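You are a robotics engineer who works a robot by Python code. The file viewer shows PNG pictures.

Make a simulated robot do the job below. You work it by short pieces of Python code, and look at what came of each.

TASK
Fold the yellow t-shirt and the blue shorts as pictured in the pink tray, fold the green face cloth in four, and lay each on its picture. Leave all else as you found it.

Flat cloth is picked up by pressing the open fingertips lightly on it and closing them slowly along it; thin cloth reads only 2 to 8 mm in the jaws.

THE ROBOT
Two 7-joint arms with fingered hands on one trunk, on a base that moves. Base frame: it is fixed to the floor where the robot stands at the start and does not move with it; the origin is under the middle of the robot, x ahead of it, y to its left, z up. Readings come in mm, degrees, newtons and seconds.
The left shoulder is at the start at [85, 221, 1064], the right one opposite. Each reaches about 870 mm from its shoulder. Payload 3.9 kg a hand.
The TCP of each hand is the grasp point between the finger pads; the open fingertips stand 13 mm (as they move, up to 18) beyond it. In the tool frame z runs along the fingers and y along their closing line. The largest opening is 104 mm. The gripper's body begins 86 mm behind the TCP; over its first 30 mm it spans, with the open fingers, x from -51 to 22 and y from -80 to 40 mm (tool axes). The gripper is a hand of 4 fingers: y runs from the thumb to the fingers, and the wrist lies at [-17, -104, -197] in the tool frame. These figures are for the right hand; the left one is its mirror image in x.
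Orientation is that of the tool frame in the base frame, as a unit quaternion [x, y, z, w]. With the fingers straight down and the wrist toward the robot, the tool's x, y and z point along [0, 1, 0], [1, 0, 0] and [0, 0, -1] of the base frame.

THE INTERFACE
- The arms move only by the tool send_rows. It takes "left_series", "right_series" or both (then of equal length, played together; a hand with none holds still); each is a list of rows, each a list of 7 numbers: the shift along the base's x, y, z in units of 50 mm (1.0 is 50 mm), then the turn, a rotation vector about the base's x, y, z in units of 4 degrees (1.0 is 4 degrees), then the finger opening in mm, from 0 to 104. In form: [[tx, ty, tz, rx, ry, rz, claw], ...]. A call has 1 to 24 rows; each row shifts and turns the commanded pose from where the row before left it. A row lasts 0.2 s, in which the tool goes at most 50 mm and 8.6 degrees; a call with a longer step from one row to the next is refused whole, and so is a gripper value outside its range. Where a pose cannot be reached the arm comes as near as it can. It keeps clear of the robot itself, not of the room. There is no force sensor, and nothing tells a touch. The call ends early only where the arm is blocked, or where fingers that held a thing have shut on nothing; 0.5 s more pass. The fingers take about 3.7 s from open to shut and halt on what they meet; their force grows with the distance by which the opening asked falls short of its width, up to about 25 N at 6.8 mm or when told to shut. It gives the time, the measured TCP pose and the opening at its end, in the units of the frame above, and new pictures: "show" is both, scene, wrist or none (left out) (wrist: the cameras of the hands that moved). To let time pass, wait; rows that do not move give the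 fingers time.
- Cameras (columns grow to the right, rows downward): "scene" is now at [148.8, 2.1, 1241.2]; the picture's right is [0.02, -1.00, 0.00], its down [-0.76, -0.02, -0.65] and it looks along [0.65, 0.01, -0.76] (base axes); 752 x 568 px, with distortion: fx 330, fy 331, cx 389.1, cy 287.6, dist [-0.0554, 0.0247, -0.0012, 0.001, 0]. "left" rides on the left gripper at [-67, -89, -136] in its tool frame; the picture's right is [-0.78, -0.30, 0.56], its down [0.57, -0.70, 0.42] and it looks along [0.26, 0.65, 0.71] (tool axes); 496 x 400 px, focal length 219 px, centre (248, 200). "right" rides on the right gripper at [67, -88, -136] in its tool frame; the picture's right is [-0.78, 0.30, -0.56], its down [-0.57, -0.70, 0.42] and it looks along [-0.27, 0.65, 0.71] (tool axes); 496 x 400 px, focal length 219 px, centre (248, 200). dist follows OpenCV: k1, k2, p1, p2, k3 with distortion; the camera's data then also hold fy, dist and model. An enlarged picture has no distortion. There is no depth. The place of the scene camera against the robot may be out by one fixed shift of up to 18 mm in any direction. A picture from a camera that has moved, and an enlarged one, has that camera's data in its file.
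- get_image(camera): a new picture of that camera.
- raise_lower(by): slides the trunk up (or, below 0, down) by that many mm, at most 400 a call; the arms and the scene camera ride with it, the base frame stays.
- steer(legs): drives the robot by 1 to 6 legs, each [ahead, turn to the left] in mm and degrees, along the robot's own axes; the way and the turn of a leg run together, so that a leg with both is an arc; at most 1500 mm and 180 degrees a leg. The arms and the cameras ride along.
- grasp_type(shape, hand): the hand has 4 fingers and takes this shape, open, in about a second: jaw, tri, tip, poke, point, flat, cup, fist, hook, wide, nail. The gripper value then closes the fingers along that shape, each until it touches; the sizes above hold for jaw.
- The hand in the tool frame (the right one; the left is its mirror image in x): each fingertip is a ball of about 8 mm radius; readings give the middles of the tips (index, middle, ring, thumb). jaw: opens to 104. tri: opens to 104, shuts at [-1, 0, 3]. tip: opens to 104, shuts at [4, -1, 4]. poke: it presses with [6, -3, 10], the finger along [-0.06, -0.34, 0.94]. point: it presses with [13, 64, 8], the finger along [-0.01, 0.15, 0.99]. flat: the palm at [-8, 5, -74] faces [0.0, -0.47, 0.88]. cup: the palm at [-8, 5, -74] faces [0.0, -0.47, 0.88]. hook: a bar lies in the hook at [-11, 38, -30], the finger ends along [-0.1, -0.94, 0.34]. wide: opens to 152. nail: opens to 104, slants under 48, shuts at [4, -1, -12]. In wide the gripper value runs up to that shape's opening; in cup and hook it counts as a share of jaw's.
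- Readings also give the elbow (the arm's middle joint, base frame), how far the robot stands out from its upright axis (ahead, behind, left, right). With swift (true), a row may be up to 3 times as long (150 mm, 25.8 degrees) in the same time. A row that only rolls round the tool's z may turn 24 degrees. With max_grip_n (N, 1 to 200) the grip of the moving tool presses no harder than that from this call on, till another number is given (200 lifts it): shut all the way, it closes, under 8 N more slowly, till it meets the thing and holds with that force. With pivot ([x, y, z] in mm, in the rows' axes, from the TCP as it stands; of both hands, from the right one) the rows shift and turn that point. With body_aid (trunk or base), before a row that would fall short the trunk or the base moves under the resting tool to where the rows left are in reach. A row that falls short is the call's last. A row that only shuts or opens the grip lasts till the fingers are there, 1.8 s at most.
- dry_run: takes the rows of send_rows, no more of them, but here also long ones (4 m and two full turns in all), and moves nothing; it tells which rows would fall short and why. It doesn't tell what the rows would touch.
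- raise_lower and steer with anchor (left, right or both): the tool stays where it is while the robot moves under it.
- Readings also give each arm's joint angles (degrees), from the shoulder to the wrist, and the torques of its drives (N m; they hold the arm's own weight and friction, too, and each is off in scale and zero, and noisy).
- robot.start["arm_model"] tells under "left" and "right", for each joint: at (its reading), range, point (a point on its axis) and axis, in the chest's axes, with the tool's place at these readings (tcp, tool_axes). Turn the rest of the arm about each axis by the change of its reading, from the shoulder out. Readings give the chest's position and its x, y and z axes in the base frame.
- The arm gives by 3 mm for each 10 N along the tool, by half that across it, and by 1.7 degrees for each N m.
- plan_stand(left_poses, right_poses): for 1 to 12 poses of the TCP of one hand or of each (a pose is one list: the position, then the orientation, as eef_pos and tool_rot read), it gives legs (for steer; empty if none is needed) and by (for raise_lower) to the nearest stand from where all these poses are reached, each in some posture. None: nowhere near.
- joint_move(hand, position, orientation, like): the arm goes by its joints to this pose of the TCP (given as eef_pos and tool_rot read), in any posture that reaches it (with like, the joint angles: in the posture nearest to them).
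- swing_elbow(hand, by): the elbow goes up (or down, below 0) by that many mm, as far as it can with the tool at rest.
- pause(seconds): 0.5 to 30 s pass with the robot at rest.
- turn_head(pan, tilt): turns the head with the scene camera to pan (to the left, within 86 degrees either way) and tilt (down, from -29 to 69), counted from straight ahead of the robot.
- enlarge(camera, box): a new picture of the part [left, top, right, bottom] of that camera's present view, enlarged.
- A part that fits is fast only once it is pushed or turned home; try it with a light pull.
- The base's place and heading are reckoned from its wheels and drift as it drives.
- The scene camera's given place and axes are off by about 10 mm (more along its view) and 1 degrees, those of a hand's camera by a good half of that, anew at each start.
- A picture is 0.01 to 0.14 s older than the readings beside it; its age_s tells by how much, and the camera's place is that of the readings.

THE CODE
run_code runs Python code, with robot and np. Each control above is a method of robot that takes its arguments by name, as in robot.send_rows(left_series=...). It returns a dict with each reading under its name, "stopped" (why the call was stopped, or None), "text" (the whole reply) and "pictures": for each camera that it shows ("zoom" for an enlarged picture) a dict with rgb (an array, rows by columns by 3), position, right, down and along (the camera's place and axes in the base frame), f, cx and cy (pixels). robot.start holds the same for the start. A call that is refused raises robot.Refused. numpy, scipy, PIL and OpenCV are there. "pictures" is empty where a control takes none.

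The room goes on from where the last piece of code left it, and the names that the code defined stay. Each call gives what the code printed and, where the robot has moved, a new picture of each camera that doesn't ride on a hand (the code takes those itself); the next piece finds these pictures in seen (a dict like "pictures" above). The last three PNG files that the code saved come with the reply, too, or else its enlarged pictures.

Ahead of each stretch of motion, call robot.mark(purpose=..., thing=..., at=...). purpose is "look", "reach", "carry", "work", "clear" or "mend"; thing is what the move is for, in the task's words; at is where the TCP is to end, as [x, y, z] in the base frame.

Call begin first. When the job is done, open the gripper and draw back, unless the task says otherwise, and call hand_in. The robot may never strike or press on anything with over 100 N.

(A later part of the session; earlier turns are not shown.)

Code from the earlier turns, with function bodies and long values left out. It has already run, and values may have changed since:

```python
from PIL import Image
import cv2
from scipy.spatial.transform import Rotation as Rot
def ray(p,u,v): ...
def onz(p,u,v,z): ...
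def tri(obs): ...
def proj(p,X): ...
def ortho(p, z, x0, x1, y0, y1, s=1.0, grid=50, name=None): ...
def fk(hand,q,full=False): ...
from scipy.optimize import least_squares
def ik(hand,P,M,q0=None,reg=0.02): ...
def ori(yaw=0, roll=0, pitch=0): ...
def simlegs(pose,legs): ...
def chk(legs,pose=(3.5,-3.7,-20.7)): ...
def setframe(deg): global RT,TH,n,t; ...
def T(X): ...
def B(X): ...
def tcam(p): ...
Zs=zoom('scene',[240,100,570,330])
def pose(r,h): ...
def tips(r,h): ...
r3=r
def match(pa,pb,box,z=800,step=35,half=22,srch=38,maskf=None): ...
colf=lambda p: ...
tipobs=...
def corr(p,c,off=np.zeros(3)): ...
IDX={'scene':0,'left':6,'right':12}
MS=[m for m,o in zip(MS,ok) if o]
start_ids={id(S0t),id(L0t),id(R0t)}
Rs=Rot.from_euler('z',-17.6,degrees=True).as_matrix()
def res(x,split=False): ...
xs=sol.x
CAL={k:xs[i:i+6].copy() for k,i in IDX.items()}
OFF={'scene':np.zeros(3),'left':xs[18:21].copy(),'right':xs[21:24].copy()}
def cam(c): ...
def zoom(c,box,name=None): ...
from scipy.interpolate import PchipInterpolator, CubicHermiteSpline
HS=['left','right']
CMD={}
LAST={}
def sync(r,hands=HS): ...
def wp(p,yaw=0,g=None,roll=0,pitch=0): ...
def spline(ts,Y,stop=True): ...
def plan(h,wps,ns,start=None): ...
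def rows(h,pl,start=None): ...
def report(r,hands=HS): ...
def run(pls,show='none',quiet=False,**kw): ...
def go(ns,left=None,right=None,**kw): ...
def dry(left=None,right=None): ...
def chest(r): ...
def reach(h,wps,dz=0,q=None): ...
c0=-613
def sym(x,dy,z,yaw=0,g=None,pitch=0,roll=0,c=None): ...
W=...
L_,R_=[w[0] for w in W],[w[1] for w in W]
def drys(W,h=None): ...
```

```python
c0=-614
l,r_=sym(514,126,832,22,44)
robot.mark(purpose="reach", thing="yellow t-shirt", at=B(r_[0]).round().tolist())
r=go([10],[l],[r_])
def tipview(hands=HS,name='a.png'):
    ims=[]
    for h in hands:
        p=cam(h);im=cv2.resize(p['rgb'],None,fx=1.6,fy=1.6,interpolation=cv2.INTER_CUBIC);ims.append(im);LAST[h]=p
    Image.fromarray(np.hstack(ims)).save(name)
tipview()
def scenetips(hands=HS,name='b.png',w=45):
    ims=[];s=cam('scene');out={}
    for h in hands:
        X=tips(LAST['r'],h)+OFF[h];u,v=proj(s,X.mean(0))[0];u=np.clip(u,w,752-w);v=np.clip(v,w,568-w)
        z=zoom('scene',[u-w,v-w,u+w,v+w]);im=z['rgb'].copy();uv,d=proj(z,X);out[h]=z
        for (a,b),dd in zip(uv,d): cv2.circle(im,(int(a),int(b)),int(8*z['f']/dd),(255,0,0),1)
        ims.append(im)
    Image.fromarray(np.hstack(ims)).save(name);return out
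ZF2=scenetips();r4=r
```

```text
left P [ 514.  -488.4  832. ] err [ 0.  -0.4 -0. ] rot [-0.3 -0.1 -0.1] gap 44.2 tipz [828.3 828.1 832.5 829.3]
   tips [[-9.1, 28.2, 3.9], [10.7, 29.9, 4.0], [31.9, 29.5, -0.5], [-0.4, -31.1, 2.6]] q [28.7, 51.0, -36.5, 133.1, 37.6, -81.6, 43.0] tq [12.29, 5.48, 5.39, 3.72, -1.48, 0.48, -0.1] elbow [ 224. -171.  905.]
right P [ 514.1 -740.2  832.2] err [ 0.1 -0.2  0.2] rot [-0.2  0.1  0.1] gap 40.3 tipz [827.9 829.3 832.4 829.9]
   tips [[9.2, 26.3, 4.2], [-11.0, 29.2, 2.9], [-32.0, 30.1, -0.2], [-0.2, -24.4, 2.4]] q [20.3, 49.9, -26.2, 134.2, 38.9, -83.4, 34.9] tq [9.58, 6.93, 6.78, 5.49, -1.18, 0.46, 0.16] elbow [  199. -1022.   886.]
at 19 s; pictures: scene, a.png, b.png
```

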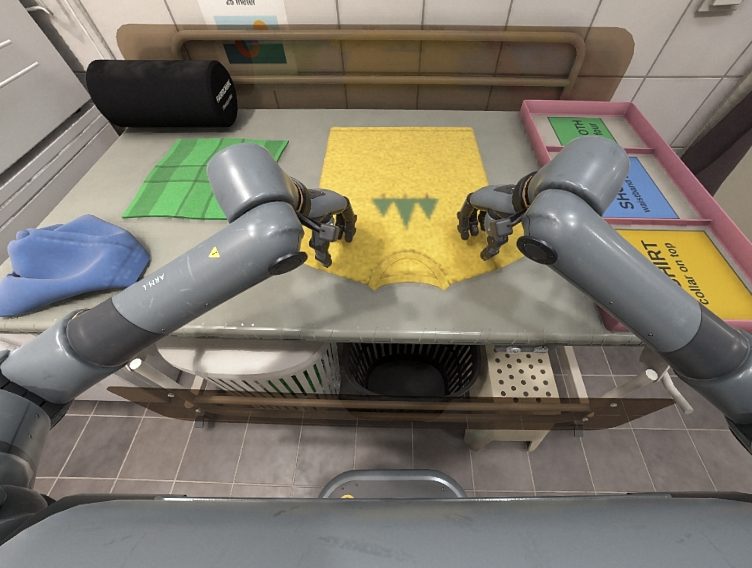

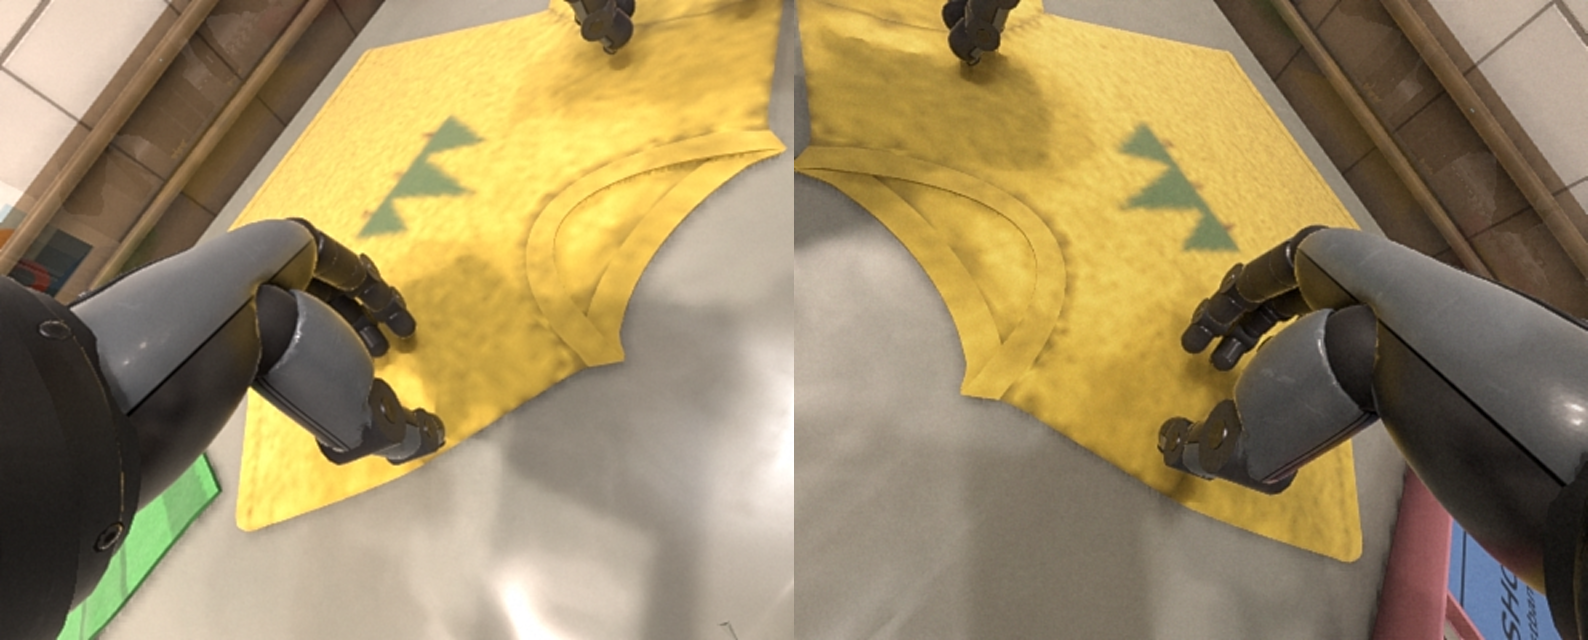

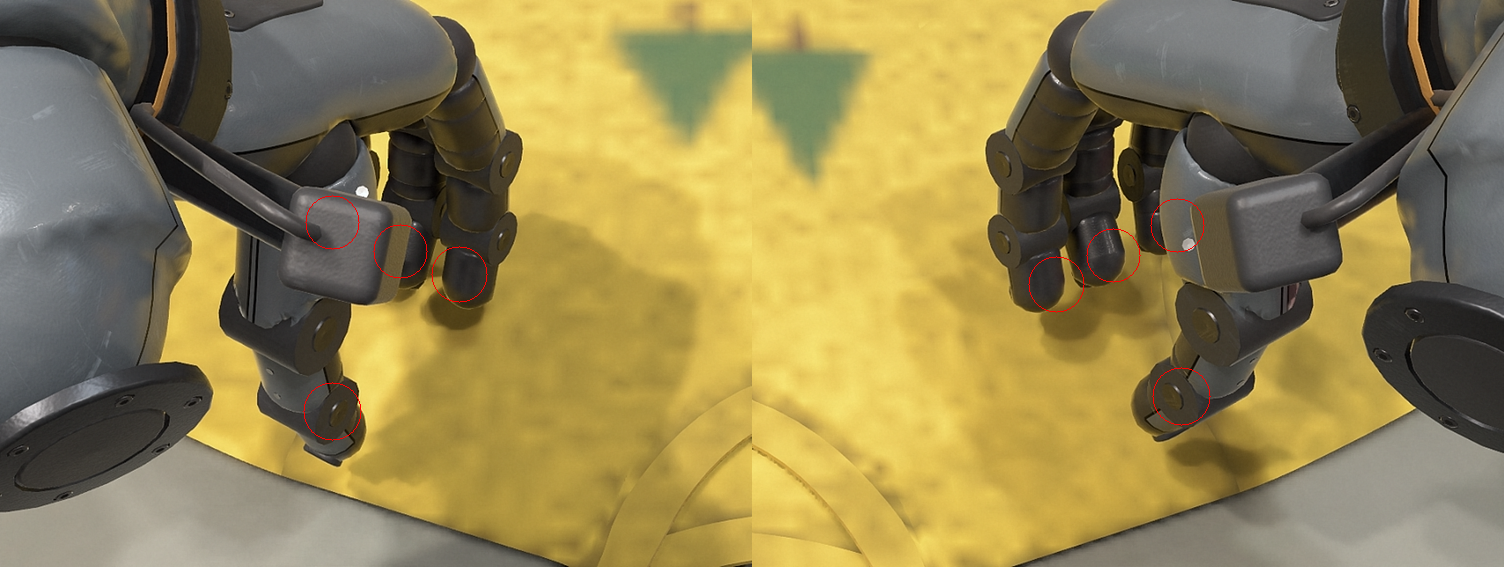

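```python
def rawcam(c): return tcam(robot.get_image(camera=c)['pictures'][c])
def rawzoom(c,box): return tcam(robot.enlarge(camera=c,box=[int(b) for b in box])['pictures']['zoom'])
def uncorr(p,nm):
    c=CAL[nm];C2=np.stack([p['right'],p['down'],p['along']],1);C=C2@Rot.from_rotvec(np.radians(c[3:6])).as_matrix().T
    q=dict(p);q['position']=p['position']-C@c[:3]-OFF[nm];q['right'],q['down'],q['along']=C.T;return q
L2=rawcam('left');R2=rawcam('right');ZF2r={h:uncorr(ZF2[h],'scene') for h in HS}
def match2(na,pa,nb,pb,box):
    m=match(corr(pa,CAL[na],OFF[na]),corr(pb,CAL[nb],OFF[nb]),box,z=800,step=25,half=18,srch=20,maskf=colf)
    print(na,nb,len(m));return [(na,nb,pa,x[1],pb,x[3]) for x in m]
MS2=match2('scene',Zs,'left',L2,(400,800,-860,-320))+match2('scene',Zs,'right',R2,(400,800,-920,-380))+match2('left',L2,'right',R2,(400,800,-800,-420))
tip2=[('scene',ZF2r['left'],'left',0,(467,283)),('scene',ZF2r['left'],'left',3,(341,432)),('scene',ZF2r['right'],'right',0,(284,284)),('scene',ZF2r['right'],'right',1,(345,261)),('scene',ZF2r['right'],'right',3,(409,411))]
new_ids={id(L2),id(R2)}
def res2(x,split=False):
    off={'scene':np.zeros(3),'left':x[18:21],'right':x[21:24]};h=x[24];cache={}
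    off2={'scene':np.zeros(3),'left':x[18:21]+x[25:28],'right':x[21:24]+x[28:31]}
    def cp(nm,p):
        if id(p) not in cache: cache[id(p)]=corr(p,x[IDX[nm]:IDX[nm]+6],Rs@off[nm] if id(p) in start_ids else off2[nm] if id(p) in new_ids else off[nm])
        return cache[id(p)]
    e=[]
    for na,nb,pa,ua,pb,ub in MS+MS2: e+=list((onz(cp(na,pa),*ua,h)-onz(cp(nb,pb),*ub,h))[:2]/2.0)
    e2=[]
    for obs,rr,of in ((tipobs,r3,off),(tip2,r4,off2)):
      for nm,p,hd,i,uv in obs:
        u,d=proj(cp(nm,p),tips(rr,hd)[i]+of[hd]);e2+=list((u-np.array(uv))*d/p['f']/1.2)
    pr=np.r_[x[0:3]/[12,12,16],x[3:6]/0.8,x[6:9]/4,x[9:12]/0.5,x[12:15]/4,x[15:18]/0.5,x[18:24]/2.5,x[25:31]/1.5]
    return (np.array(e),np.array(e2),pr) if split else np.r_[e,e2,pr]
x1=np.r_[xs,np.zeros(6)]
e,_,_=res2(x1,True);d=np.linalg.norm(e.reshape(-1,2),axis=1)[len(MS):]*2;print(np.percentile(d,[50,90,100]));MS2=[m for m,v in zip(MS2,d) if v<16]
sol=least_squares(res2,x1);x1=sol.x
print(x1[:18].reshape(3,6),x1[18:]);e,e2,pr=res2(x1,True);print(np.median(abs(e))*2,np.abs(e).max()*2,e2)
print('cloth top in told z: left',x1[24]-x1[20]-x1[27],'right',x1[24]-x1[23]-x1[30])
```

```text
scene left 96
scene right 80
left right 59
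[ 4.94  6.12 20.96]
[[-12.37   5.43 -37.15   0.09   0.19   0.23]
 [ -6.69   5.48  -6.82  -0.36   0.04   0.23]
 [  2.35  -0.05  -1.35  -0.02  -0.44  -0.41]] [ -5.36  -0.07   0.62  -1.9    0.71   4.72 802.47  -3.42  -0.49   0.55
  -0.93   3.11  -0.59]
0.2627296783692259 2.8555199614551157 [ 0.3   0.36  0.18  0.66 -0.15 -2.14 -0.27  0.1   0.57  0.37 -0.37 -0.36
  0.43 -0.93  0.65 -0.12  0.73  0.68 -0.2  -1.06 -1.45  0.27 -0.91  0.41
 -0.76  0.38  0.36 -0.98 -1.18  0.98 -1.52 -1.34  0.86  1.46  0.09 -0.1
  0.86 -1.97]
cloth top in told z: left 801.2889072963665 right 798.3363626186824
at 19 s; pictures: none, as the robot has not moved
```

```python
CAL={k:x1[i:i+6].copy() for k,i in IDX.items()};OFF={'scene':np.zeros(3),'left':x1[18:21]+x1[25:28],'right':x1[21:24]+x1[28:31]};ZC=x1[24]
im=ortho(corr(Zs,CAL['scene']),ZC,400,700,-920,-300,s=2,grid=50)
for h in HS:
    for X in tips(r4,h)+OFF[h]: cv2.circle(im,(int((-300-X[1])*2),int((700-X[0])*2)),16,(255,0,0),1)
Image.fromarray(im).save('o.png')
print(OFF)
```

```text
{'scene': array([0., 0., 0.]), 'left': array([-8.78, -0.56,  1.18]), 'right': array([-2.82,  3.82,  4.13])}
at 19 s; pictures: o.png
```

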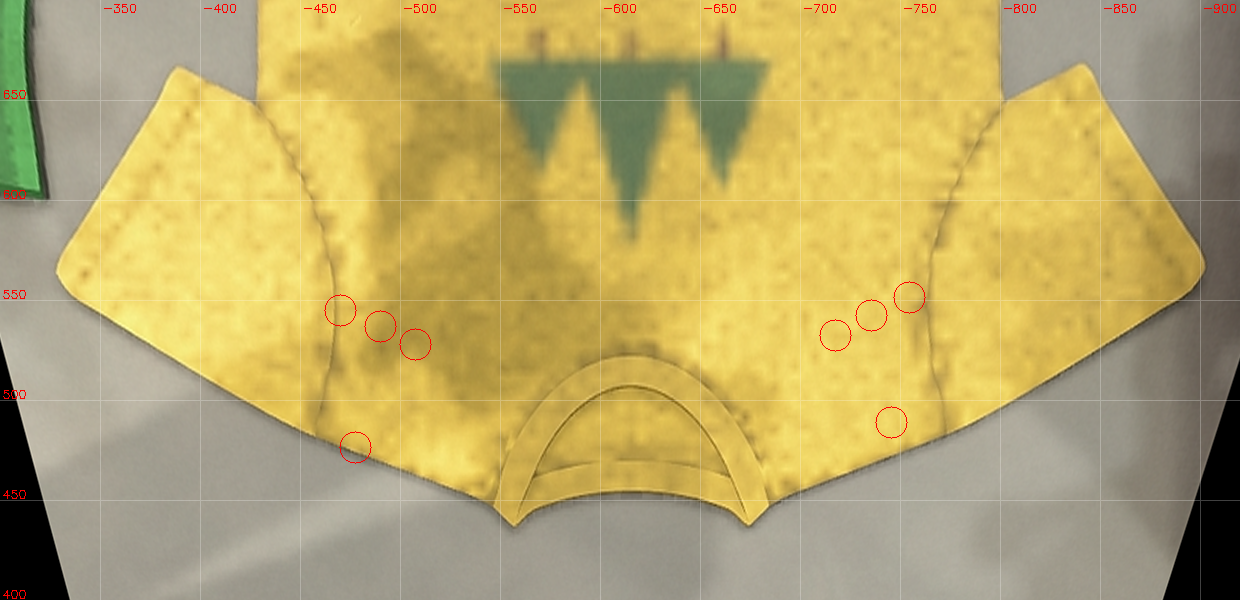

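```python
robot.mark(purpose="reach", thing="yellow t-shirt", at=B([515,-744,806]).round().tolist())
r=go([3],[wp([522,-488,813],-22)],[wp([515,-744,810],22)])
r=go([1],[wp([522,-488,809],-22)],[wp([515,-744,806],22)])
tipview()
```

```text
left P [ 521.6 -488.5  815.6] err [-0.4 -0.5  2.6] rot [-0.2 -0.4  0.1] gap 43.4 tipz [811.9 811.7 816.3 812.8]
   tips [[-9.1, 28.2, 3.9], [11.5, 28.5, 4.1], [31.9, 29.5, -0.5], [-0.4, -31.1, 2.6]] q [28.1, 50.2, -38.2, 130.7, 35.5, -79.2, 42.2] tq [9.97, 4.64, 4.14, 2.36, -0.74, 0.17, -0.13] elbow [ 224. -173.  900.]
right P [ 514.1 -743.3  810.8] err [-0.9  0.7  0.8] rot [-0.2 -0.1  0.1] gap 43.4 tipz [807.3 807.2 811.1 807.9]
   tips [[9.0, 30.4, 3.5], [-10.7, 28.9, 3.6], [-32.0, 30.1, -0.2], [-0.2, -30.1, 2.9]] q [17.6, 49.9, -27.5, 133.1, 36.4, -80.1, 34.0] tq [8.36, 5.98, 5.83, 5.4, -0.84, 0.16, 0.19] elbow [  187. -1024.   881.]
left P [ 521.7 -488.9  814.7] err [-0.3 -0.9  5.7] rot [ 0.1 -0.5  0.1] gap 45.5 tipz [811.9 811.6 815.5 811.9]
   tips [[-9.5, 30.1, 3.0], [11.4, 29.7, 3.4], [31.9, 29.5, -0.5], [-0.4, -31.1, 2.6]] q [28.2, 50.1, -38.4, 130.5, 35.2, -79.2, 42.2] tq [8.45, 4.15, 2.56, 1.31, 0.2, -0.2, -0.13] elbow [ 223. -174.  900.]
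right P [ 514.1 -743.3  810.3] err [-0.9  0.7  4.3] rot [-0.1 -0.3  0.1] gap 44.4 tipz [806.9 807.5 810.8 807.3]
   tips [[9.0, 30.4, 3.5], [-10.8, 29.8, 3.0], [-32.0, 30.1, -0.2], [-0.2, -30.1, 2.9]] q [17.5, 49.9, -27.6, 133.0, 36.1, -79.8, 33.9] tq [7.33, 6.17, 4.03, 3.89, -0.07, -0.2, 0.15] elbow [  187. -1024.   881.]
at 21 s; pictures: scene, a.png
```

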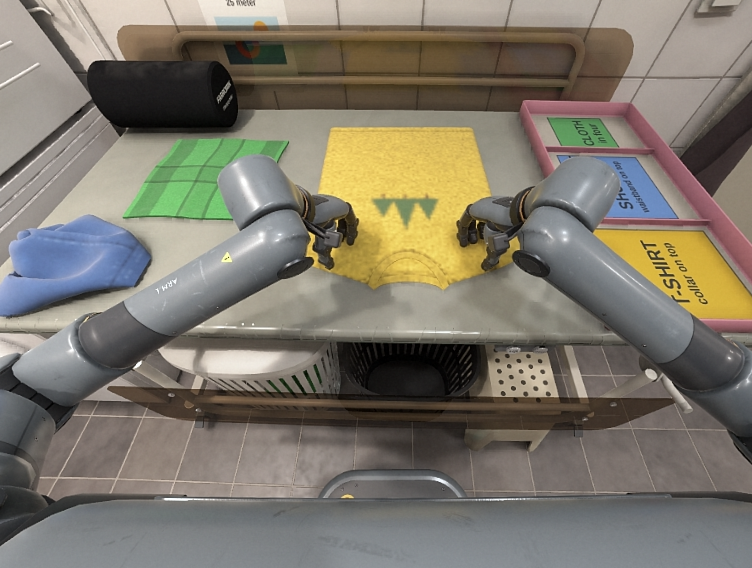

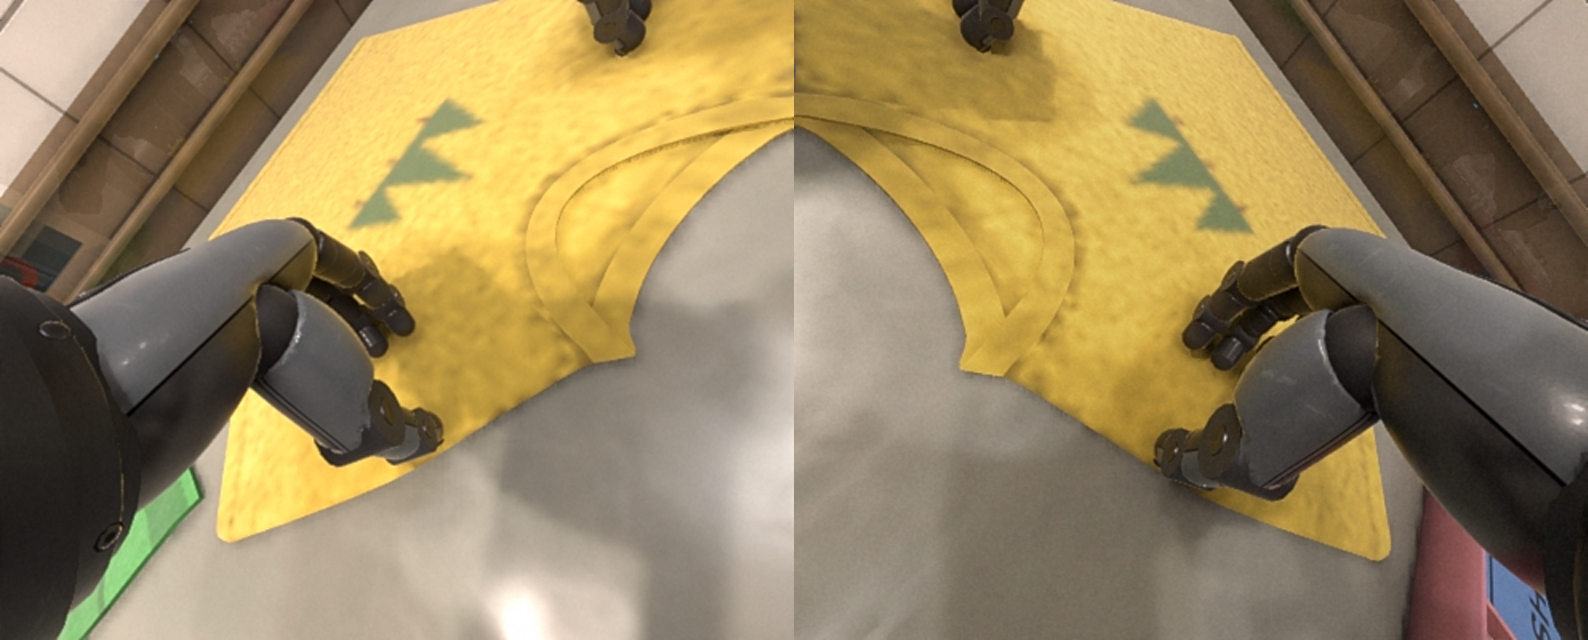

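```python
robot.mark(purpose="work", thing="yellow t-shirt", at=B([515,-744,808]).round().tolist())
r=go([2,9,2],[wp([522,-488,812.5],-22,38),wp([522,-488,812.5],-22,0),wp([522,-488,812.5],-22,0)],[wp([515,-744,807.5],22,38),wp([515,-744,807.5],22,0),wp([515,-744,807.5],22,0)])
tipview();scenetips();
```

```text
left P [ 521.9 -488.8  814.7] err [-0.1 -0.8  2.2] rot [-0.1 -0.3 -0.1] gap 7.4 tipz [811.7 811.9 815.1 815.8]
   tips [[-8.3, 11.8, 3.1], [10.9, 11.0, 2.9], [30.2, 8.6, -0.3], [0.1, -0.6, -1.1]] q [28.2, 50.1, -38.2, 130.5, 35.6, -79.2, 42.2] tq [9.81, 6.48, 4.04, 2.04, -0.95, -0.32, -0.21] elbow [ 224. -173.  900.]
right P [ 514.8 -743.   810.6] err [-0.2  1.   3.1] rot [ 0.1 -0.2  0.1] gap 6.4 tipz [806.6 807.2 810.4 811.1]
   tips [[8.1, 10.3, 4.0], [-10.9, 13.0, 3.5], [-30.4, 6.4, 0.2], [0.2, -2.9, -0.5]] q [17.5, 49.8, -27.4, 133.0, 36.4, -79.7, 33.9] tq [7.48, 7.31, 4.85, 3.34, -0.6, -0.53, 0.0] elbow [  187. -1024.   881.]
at 25 s; pictures: scene, a.png, b.png
```

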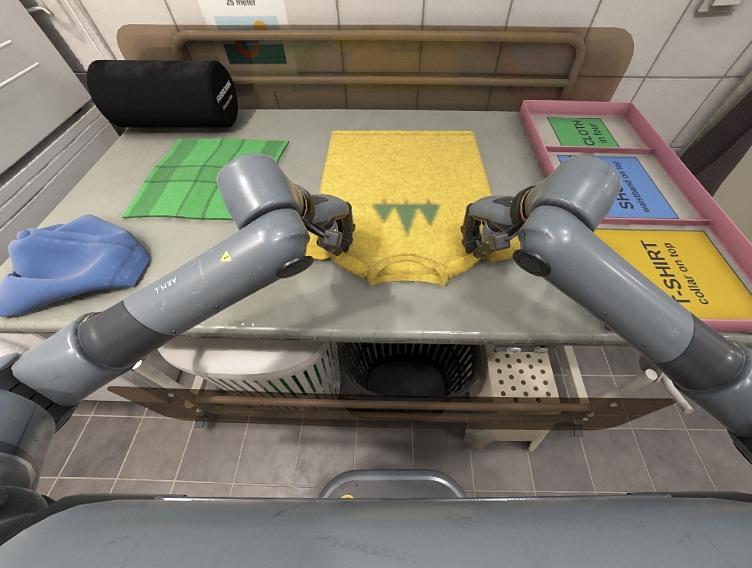

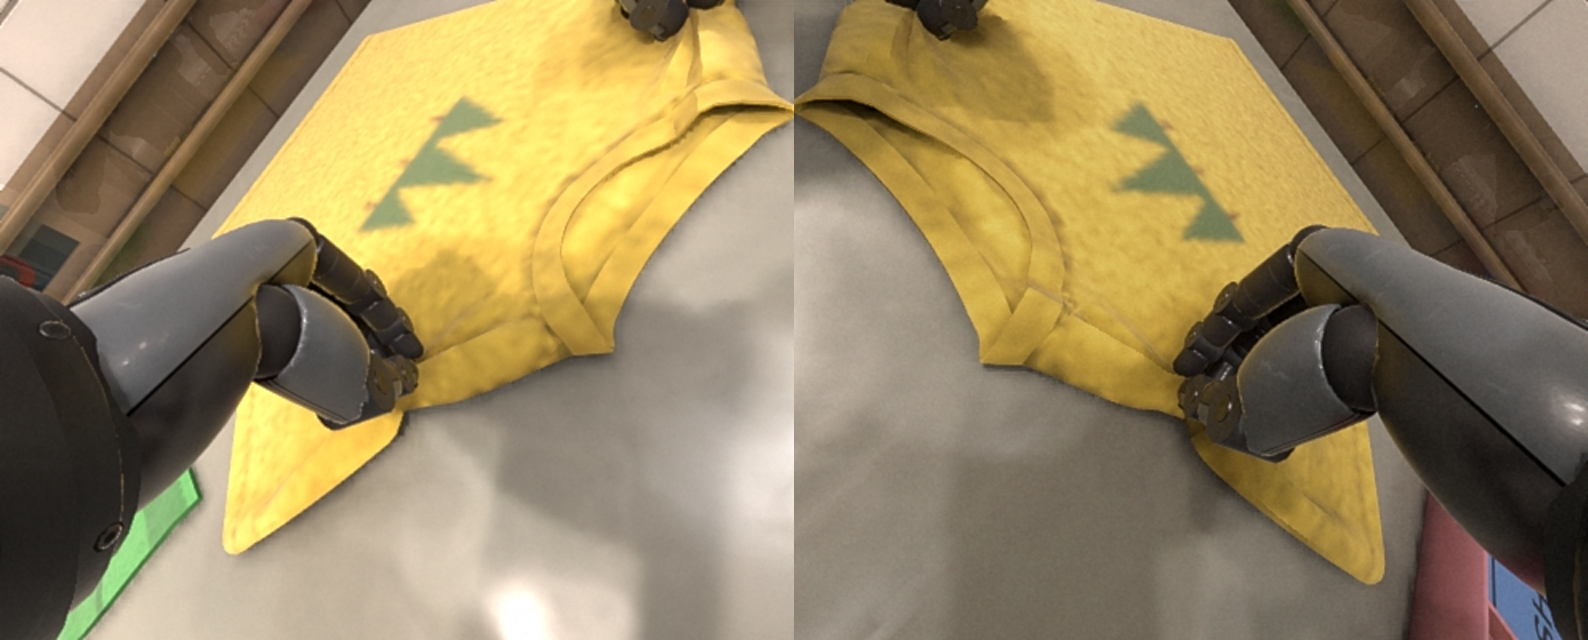

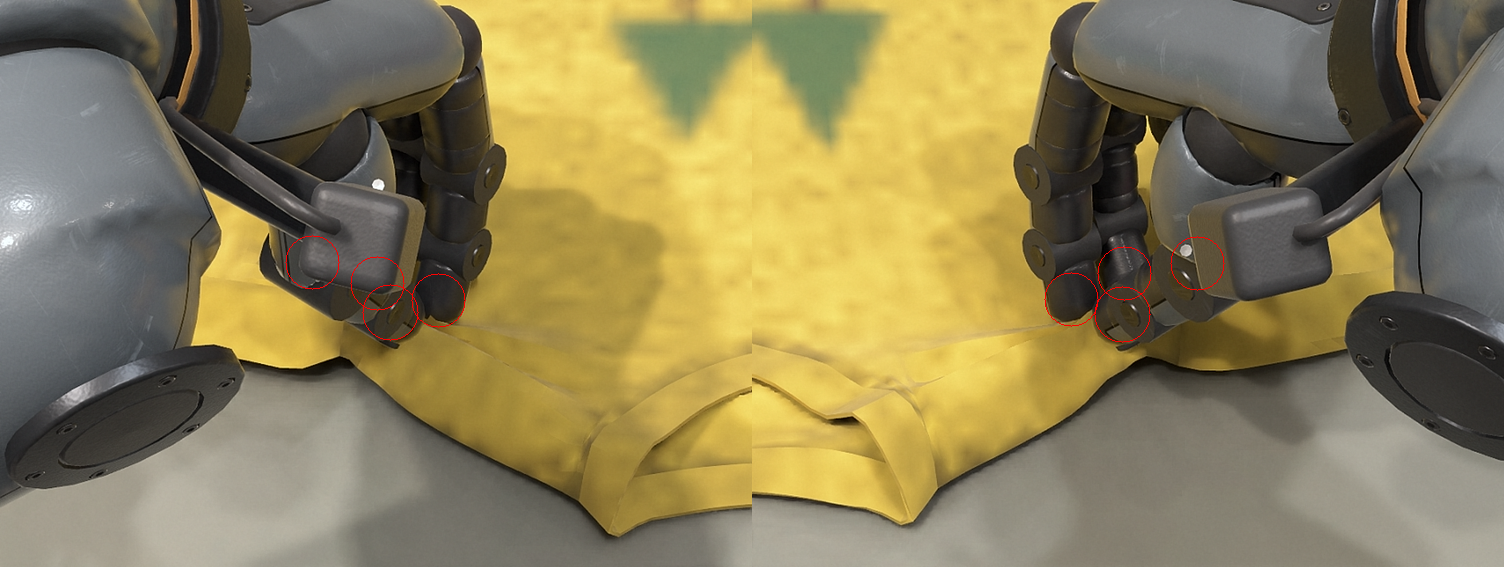

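```python
robot.mark(purpose="work", thing="yellow t-shirt", at=B([517,-744,960]).round().tolist())
r=go([7],[wp([524,-486,965],-22,0)],[wp([518,-746,961],22,0)])
tipview()
```

```text
time_s: 26.6
left_eef_pos: [645.4, -308.1, 965.5]
left_tool_rot: [0.735, 0.678, -0.001, 0.001]
left_finger_gap: 5.7
left_shape: jaw
left_fingertips: [[-8.4, 11.2, 3.1], [10.9, 11.0, 2.9], [30.2, 7.2, -0.1], [-0.6, -1.0, 0.1]]
left_joint angles: [45.2, 49.7, -25.2, 131.4, 55.8, -97.3, 43.4]
left_joint torques: [14.67, 5.14, 5.56, 1.23, -1.42, 0.38, -0.12]
left_elbow: [328.1, -94.1, 956.1]
right_eef_pos: [716.5, -558.2, 961.0]
right_tool_rot: [0.429, 0.903, -0.001, 0.0]
right_finger_gap: 0.0
right_shape: jaw
right_fingertips: [[6.8, 7.4, 4.2], [-10.8, 6.3, 4.2], [-29.5, 4.1, 0.0], [-1.2, -1.8, 0.6]]
right_joint angles: [36.4, 50.5, -15.3, 134.0, 56.6, -99.2, 37.3]
right_joint torques: [11.76, 6.94, 6.67, 2.53, -1.0, 0.34, 0.21]
right_elbow: [551.0, -890.9, 934.2]
left joints allow a turn about the tool's z of: [210.0, -160.0]
right joints allow a turn about the tool's z of: [160.0, -210.0]
trunk travel left (down, up): [-511.0, 429.0]
robot x, y, heading: [180.4, -565.1, 17.5]
stands out: [570.0, 240.0, 480.0, 490.0]
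chest position: [183.7, -566.7, 1057.9]
chest axes: [[0.9527, 0.304, -0.0002], [-0.304, 0.9527, 0.0], [0.0002, 0.0, 1.0]]
head pan, tilt: [0.0, 55.1]
stopped in row 7 (right hand): the held thing left the tool; the commanded pose is now the measured one
left P [ 524.6 -486.1  965.5] err [0. 0. 0.] rot [0. 0. 0.] gap 5.7 tipz [962.4 962.6 965.5 965.4]
   tips [[-8.4, 11.2, 3.1], [10.9, 11.0, 2.9], [30.2, 7.2, -0.1], [-0.6, -1.0, 0.1]] q [45.2, 49.7, -25.2, 131.4, 55.8, -97.3, 43.4] tq [14.67, 5.14, 5.56, 1.23, -1.42, 0.38, -0.12] elbow [ 285. -187.  956.]
right P [ 518.1 -746.   961. ] err [0. 0. 0.] rot [0. 0. 0.] gap 0.0 tipz [956.8 956.8 961.  960.4]
   tips [[6.8, 7.4, 4.2], [-10.8, 6.3, 4.2], [-29.5, 4.1, 0.0], [-1.2, -1.8, 0.6]] q [36.4, 50.5, -15.3, 134.0, 56.6, -99.2, 37.3] tq [11.76, 6.94, 6.67, 2.53, -1.0, 0.34, 0.21] elbow [  261. -1014.   934.]
STOPPED stopped in row 7 (right hand): the held thing left the tool; the commanded pose is now the measured one
at 27 s; pictures: scene, a.png
```

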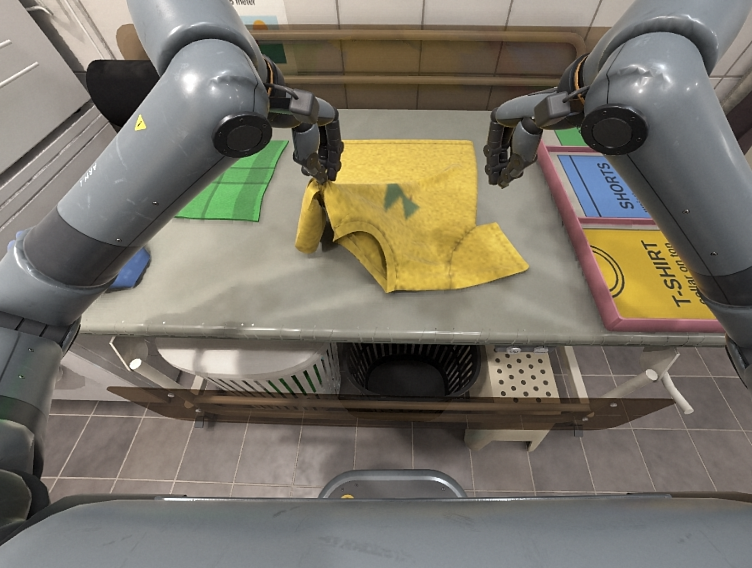

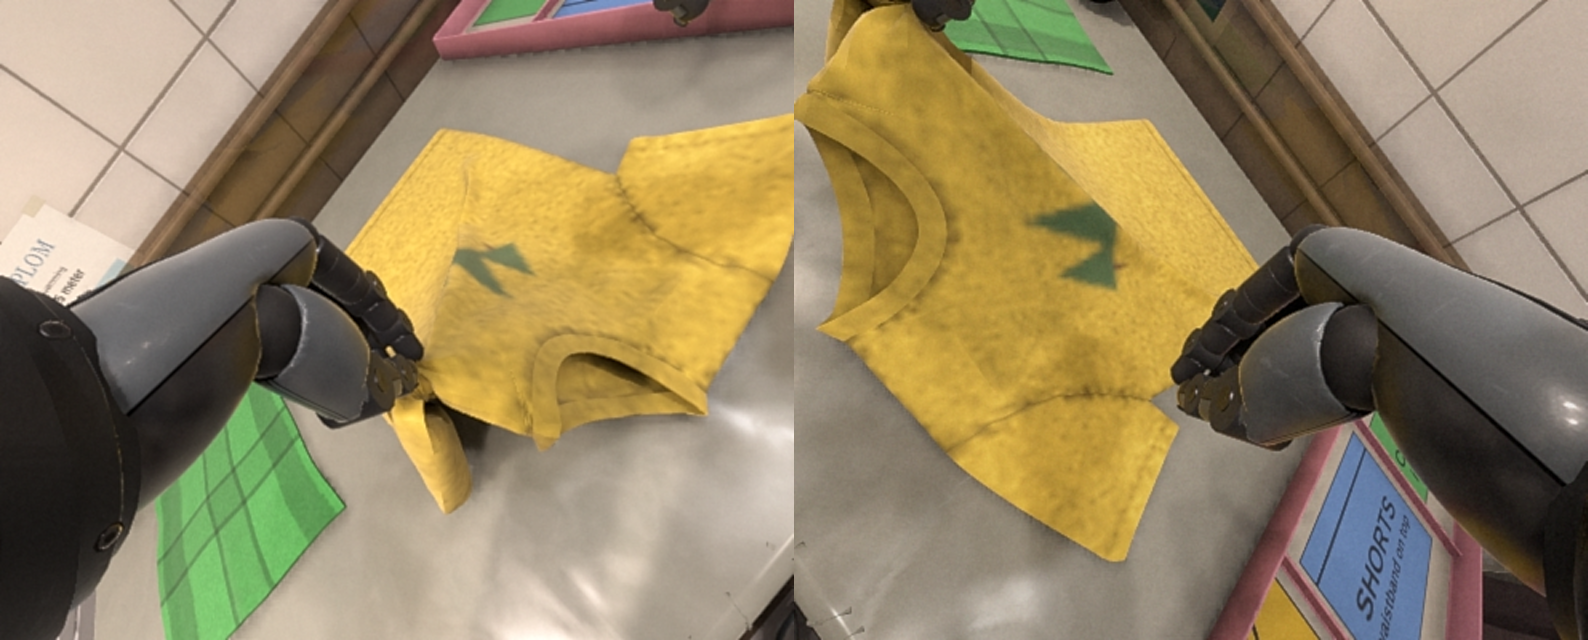

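```python
a=zoom('left',[215,190,315,290]);b=zoom('scene',[290,140,360,210])
Image.fromarray(np.hstack([cv2.resize(a['rgb'],(703,567)),b['rgb']])).save('a.png')
Zs=zoom('scene',[270,110,560,320],'b.png')
ortho(Zs,ZC,380,950,-920,-330,s=1.5,grid=50,name='o.png');
```

```text
at 27 s; pictures: a.png, b.png, o.png
```

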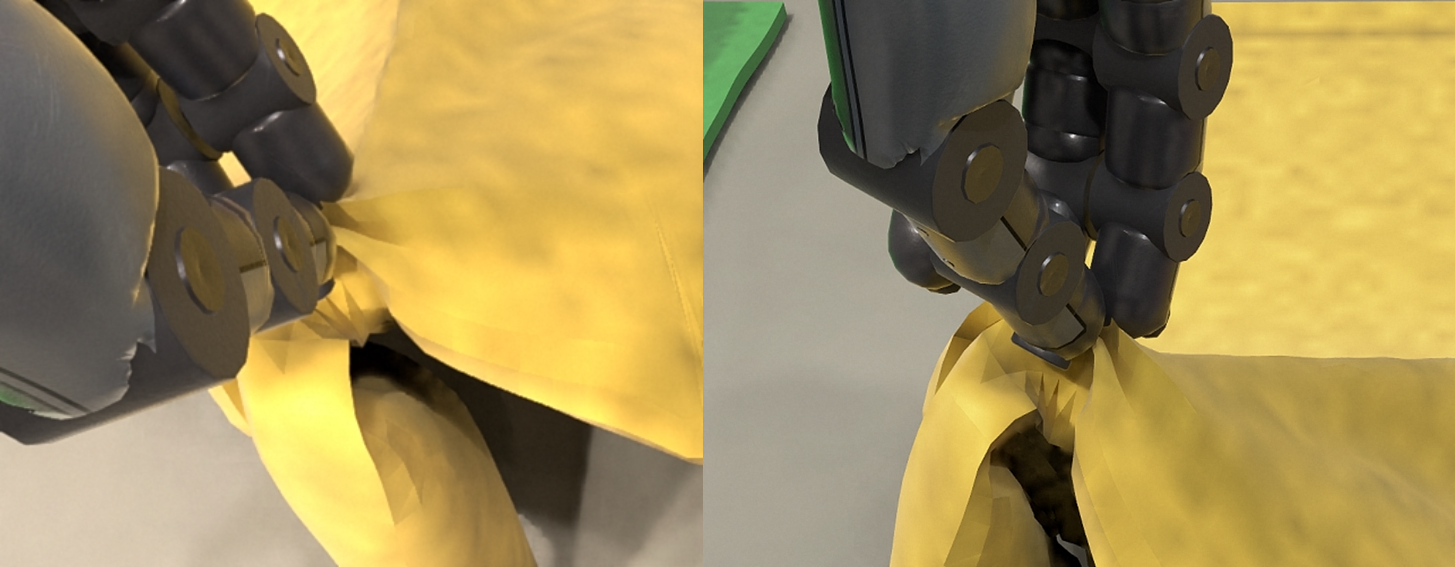

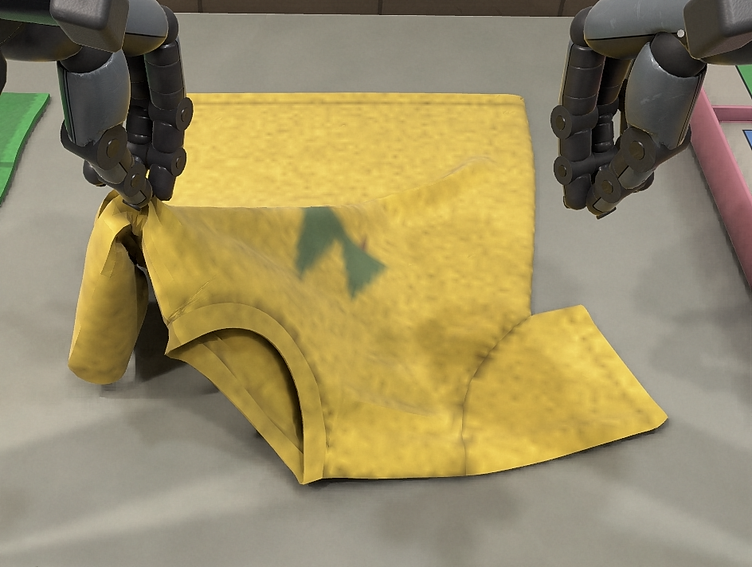

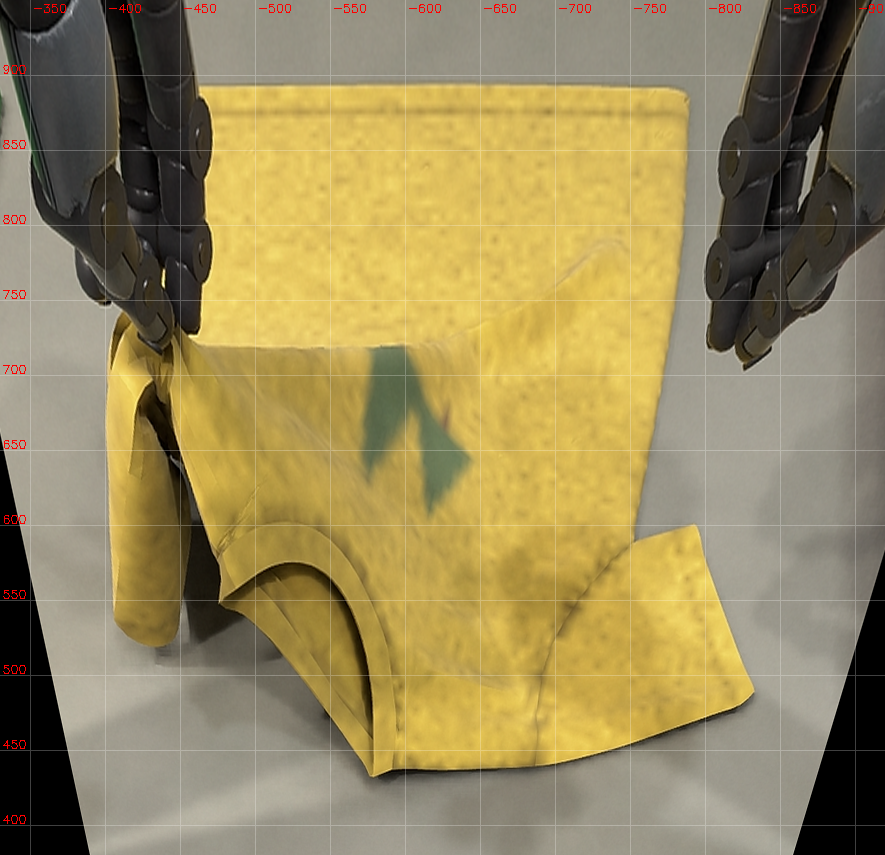

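```python
robot.mark(purpose="mend", thing="yellow t-shirt", at=B([495,-674,807]).round().tolist())
r=go([7,3],None,[wp([495,-674,835],5,62),wp([495,-674,807],5,62)])
tipview(['right'])
```

```text
right P [ 495.1 -674.   810.2] err [ 0.1 -0.   3.2] rot [ 0.1 -0.3 -0.3] gap 60.5 tipz [806.  806.4 810.4 808.3]
   tips [[9.3, 37.8, 4.4], [-11.4, 37.6, 4.0], [-32.8, 38.4, 0.0], [-0.7, -40.2, 1.7]] q [29.5, 43.8, -46.6, 133.6, 20.4, -93.6, 63.5] tq [7.99, 3.79, 4.22, 3.84, -0.52, -0.15, 0.18] elbow [ 239. -988.  880.]
at 30 s; pictures: scene, a.png
```

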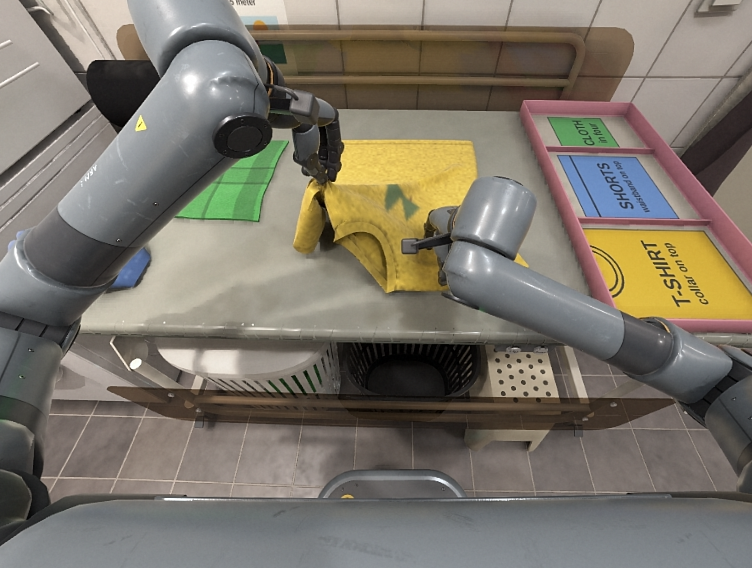

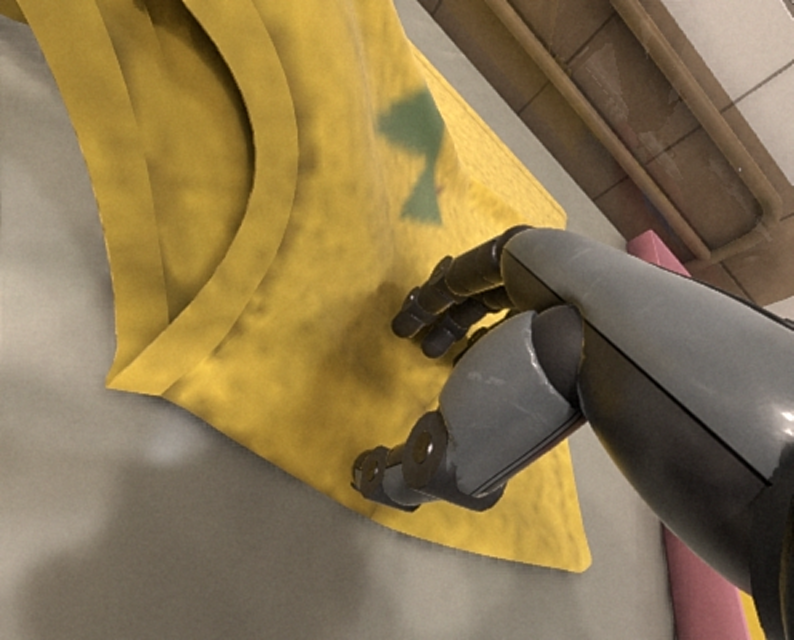

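```python
r=go([2,13,3],None,[wp([495,-674,806.5],5,58,pitch=-2),wp([495,-674,806.5],5,0,pitch=-2),wp([495,-674,806.5],5,0,pitch=-2)])
a=zoom('right',[181,190,281,290])
r=go([4],None,[wp([500,-680,850],8,0)])
b=zoom('right',[181,190,281,290])
Image.fromarray(np.hstack([a['rgb'],b['rgb']])).save('a.png')
```

```text
right P [ 495.2 -673.7  809.9] err [0.2 0.3 3.4] rot [-0.  -0.4 -0.1] gap 7.3 tipz [806.8 806.3 809.1 809.3]
   tips [[8.5, 11.3, 3.6], [-10.6, 12.4, 4.1], [-30.4, 7.2, 1.1], [0.8, -5.6, 0.4]] q [28.6, 44.3, -47.5, 134.3, 17.5, -92.2, 64.1] tq [7.93, 4.05, 3.98, 4.06, -0.26, -0.22, 0.08] elbow [ 235. -991.  878.]
right P [ 499.9 -680.   850.8] err [-0.1 -0.   0.8] rot [-0.1 -0.1  0.2] gap 4.5 tipz [847.2 846.6 850.2 849.5]
   tips [[8.5, 11.3, 3.6], [-11.0, 11.2, 4.2], [-29.7, 5.0, 0.7], [1.3, -5.9, 1.3]] q [32.4, 44.5, -40.7, 135.6, 28.2, -96.5, 59.0] tq [10.58, 4.56, 6.54, 5.13, -1.25, 0.19, 0.13] elbow [ 252. -990.  893.]
at 37 s; pictures: scene, a.png
```

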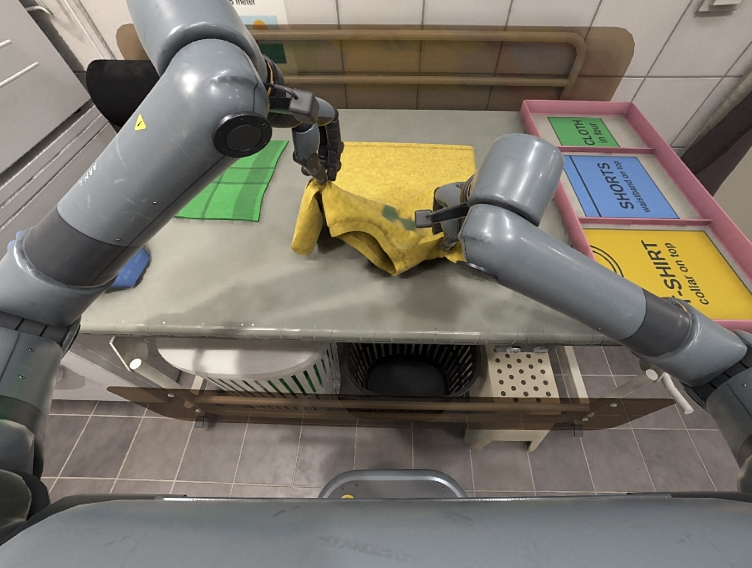

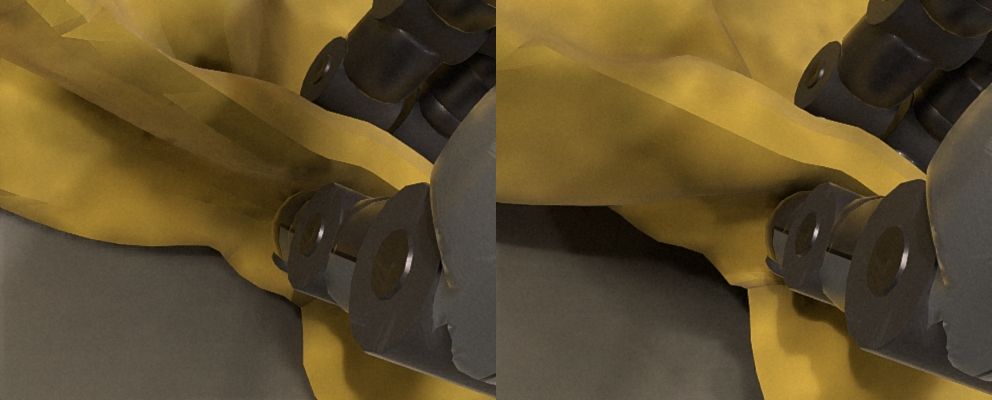

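```python
robot.mark(purpose="work", thing="yellow t-shirt", at=B([365,-734,1232]).round().tolist())
Lw=[wp([522,-490,985],-20,0),wp([515,-492,1090],-16,0,pitch=-5),wp([475,-493,1200],-14,0,pitch=-10),wp([415,-493,1243],-14,0,pitch=-10),wp([368,-493,1250],-14,0,pitch=-10)]
Rw=[wp([512,-722,960],14,0),wp([510,-732,1070],14,0,pitch=-5),wp([470,-734,1180],14,0,pitch=-10),wp([410,-734,1224],14,0,pitch=-10),wp([363,-734,1232],14,0,pitch=-10)]
d=dry(Lw,Rw)
if 'short' not in d['text']:
    r=go([5,4,4,3,4],Lw,Rw);tipview()
```

```text
every row is in reach
left fingertips at the last pose, as now bent (base frame): [[510.0, -369.0, 1249.0], [508.0, -350.0, 1249.0], [503.0, -331.0, 1251.0], [497.0, -361.0, 1250.0]]
right fingertips at the last pose, as now bent (base frame): [[571.0, -580.0, 1231.0], [580.0, -596.0, 1231.0], [584.0, -616.0, 1233.0], [559.0, -595.0, 1231.0]]
left P [ 368.9 -493.1 1249.9] err [ 0.9 -0.1 -0.1] rot [-0.1 -0.  -0.1] gap 5.6 tipz [1248.8 1248.9 1251.2 1249.6]
   tips [[-8.4, 11.2, 3.1], [10.9, 11.0, 2.9], [30.2, 7.2, -0.1], [-0.6, -1.0, 0.1]] q [105.9, 80.3, -29.9, 129.4, 107.9, -101.9, 67.8] tq [7.66, 0.75, 2.88, -5.18, -1.85, 0.25, -0.1] elbow [ 225. -158. 1218.]
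right P [ 363.8 -733.8 1232.5] err [0.8 0.2 0.5] rot [ 0.1 -0.1 -0.1] gap 4.3 tipz [1230.9 1230.3 1232.7 1230.7]
   tips [[8.5, 11.3, 3.6], [-11.0, 11.2, 4.2], [-29.7, 5.0, 0.7], [1.3, -4.8, 1.0]] q [92.1, 86.9, -16.0, 133.6, 110.5, -102.2, 64.5] tq [6.38, 2.6, 3.85, -7.35, -1.36, 0.27, 0.14] elbow [  208. -1058.  1188.]
at 42 s; pictures: scene, a.png
```

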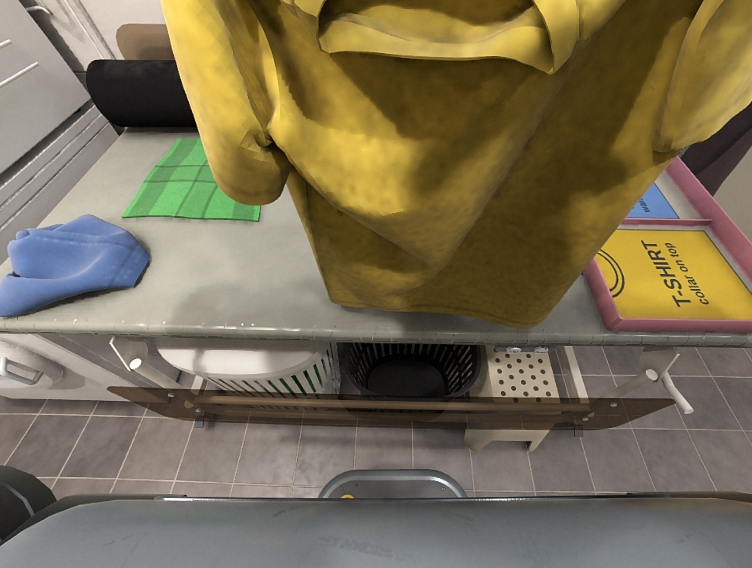

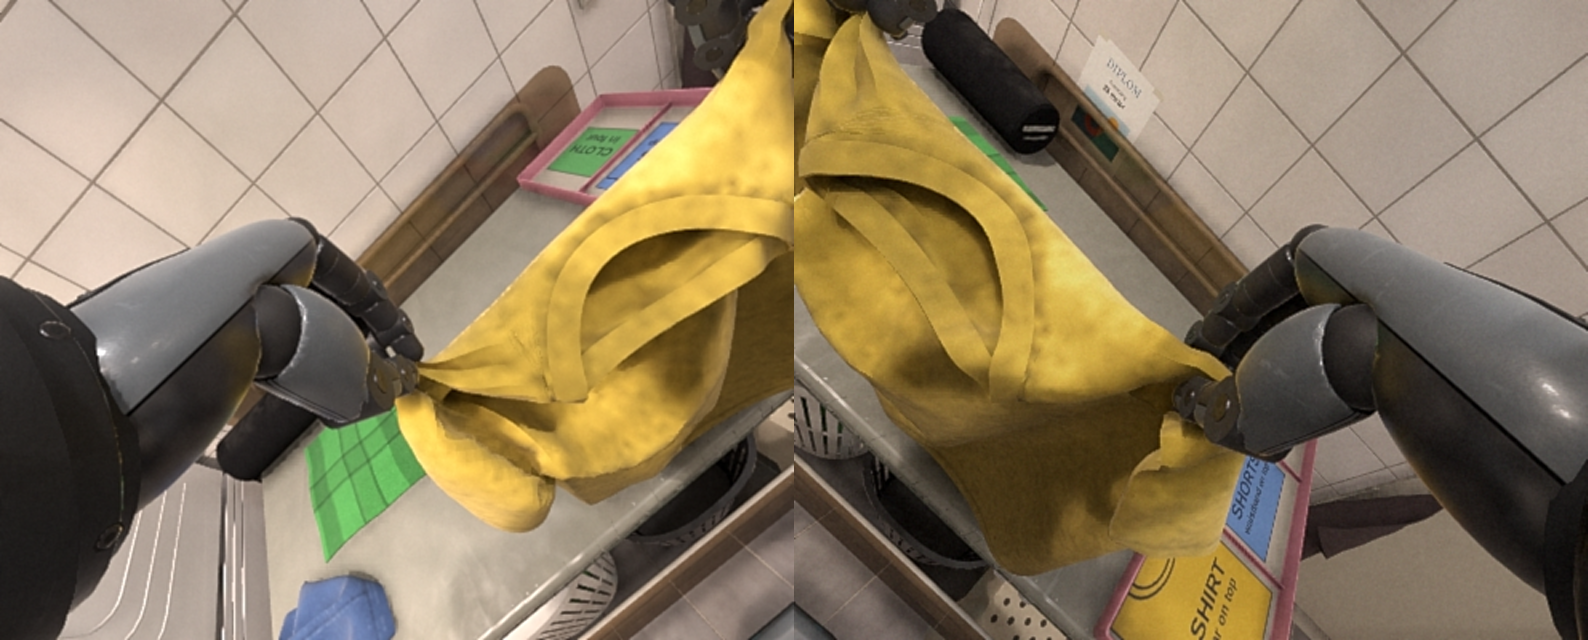

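```python
robot.mark(purpose="work", thing="yellow t-shirt", at=B([790,-735,822]).round().tolist())
pts=[(345,1262,-8),(352,1225,-8),(425,1180,-10),(545,1075,-10),(662,960,-8),(762,868,-4),(805,826,0)]
k=[18,18,16,14,10,6,4];kx=[5,5,6,8,10,13,15]
Lw=[wp([x,-492,z],-14,0,pitch=p) for x,z,p in pts]
Rw=[wp([x-b,-735,z-a],14,0,pitch=p) for (x,z,p),a,b in zip(pts,k,kx)]
d=dry(Lw,Rw)
if 'short' not in d['text']:
    r=go([2,2,3,5,5,4,3],Lw,Rw);tipview()
```

```text
every row is in reach
left fingertips at the last pose, as now bent (base frame): [[926.0, -238.0, 823.0], [925.0, -219.0, 823.0], [920.0, -200.0, 826.0], [914.0, -230.0, 826.0]]
right fingertips at the last pose, as now bent (base frame): [[979.0, -454.0, 818.0], [988.0, -470.0, 818.0], [993.0, -490.0, 822.0], [968.0, -469.0, 821.0]]
left P [ 804.9 -491.5  826.4] err [-0.1  0.5  0.4] rot [-0.  -0.2 -0.1] gap 5.6 tipz [823.3 823.5 826.5 826.3]
   tips [[-8.4, 11.2, 3.1], [10.9, 11.0, 2.9], [30.2, 7.2, -0.1], [-0.6, -1.0, 0.1]] q [78.1, 30.5, -71.4, 52.2, 68.3, -50.9, 28.3] tq [21.55, 8.04, 4.4, 0.71, -1.46, 0.64, 0.0] elbow [ 379. -322. 1038.]
right P [ 789.7 -735.2  822.4] err [-0.3 -0.2  0.4] rot [ 0.2 -0.1  0. ] gap 4.3 tipz [818.9 818.2 821.6 821.4]
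   tips [[8.5, 11.3, 3.6], [-11.0, 11.2, 4.2], [-29.7, 5.0, 0.7], [1.3, -4.8, 1.0]] q [70.8, 38.4, -63.4, 63.0, 62.2, -54.2, 28.7] tq [18.43, 8.75, 7.52, 1.7, -1.23, 0.55, 0.19] elbow [ 366. -912. 1019.]
at 48 s; pictures: scene, a.png
```

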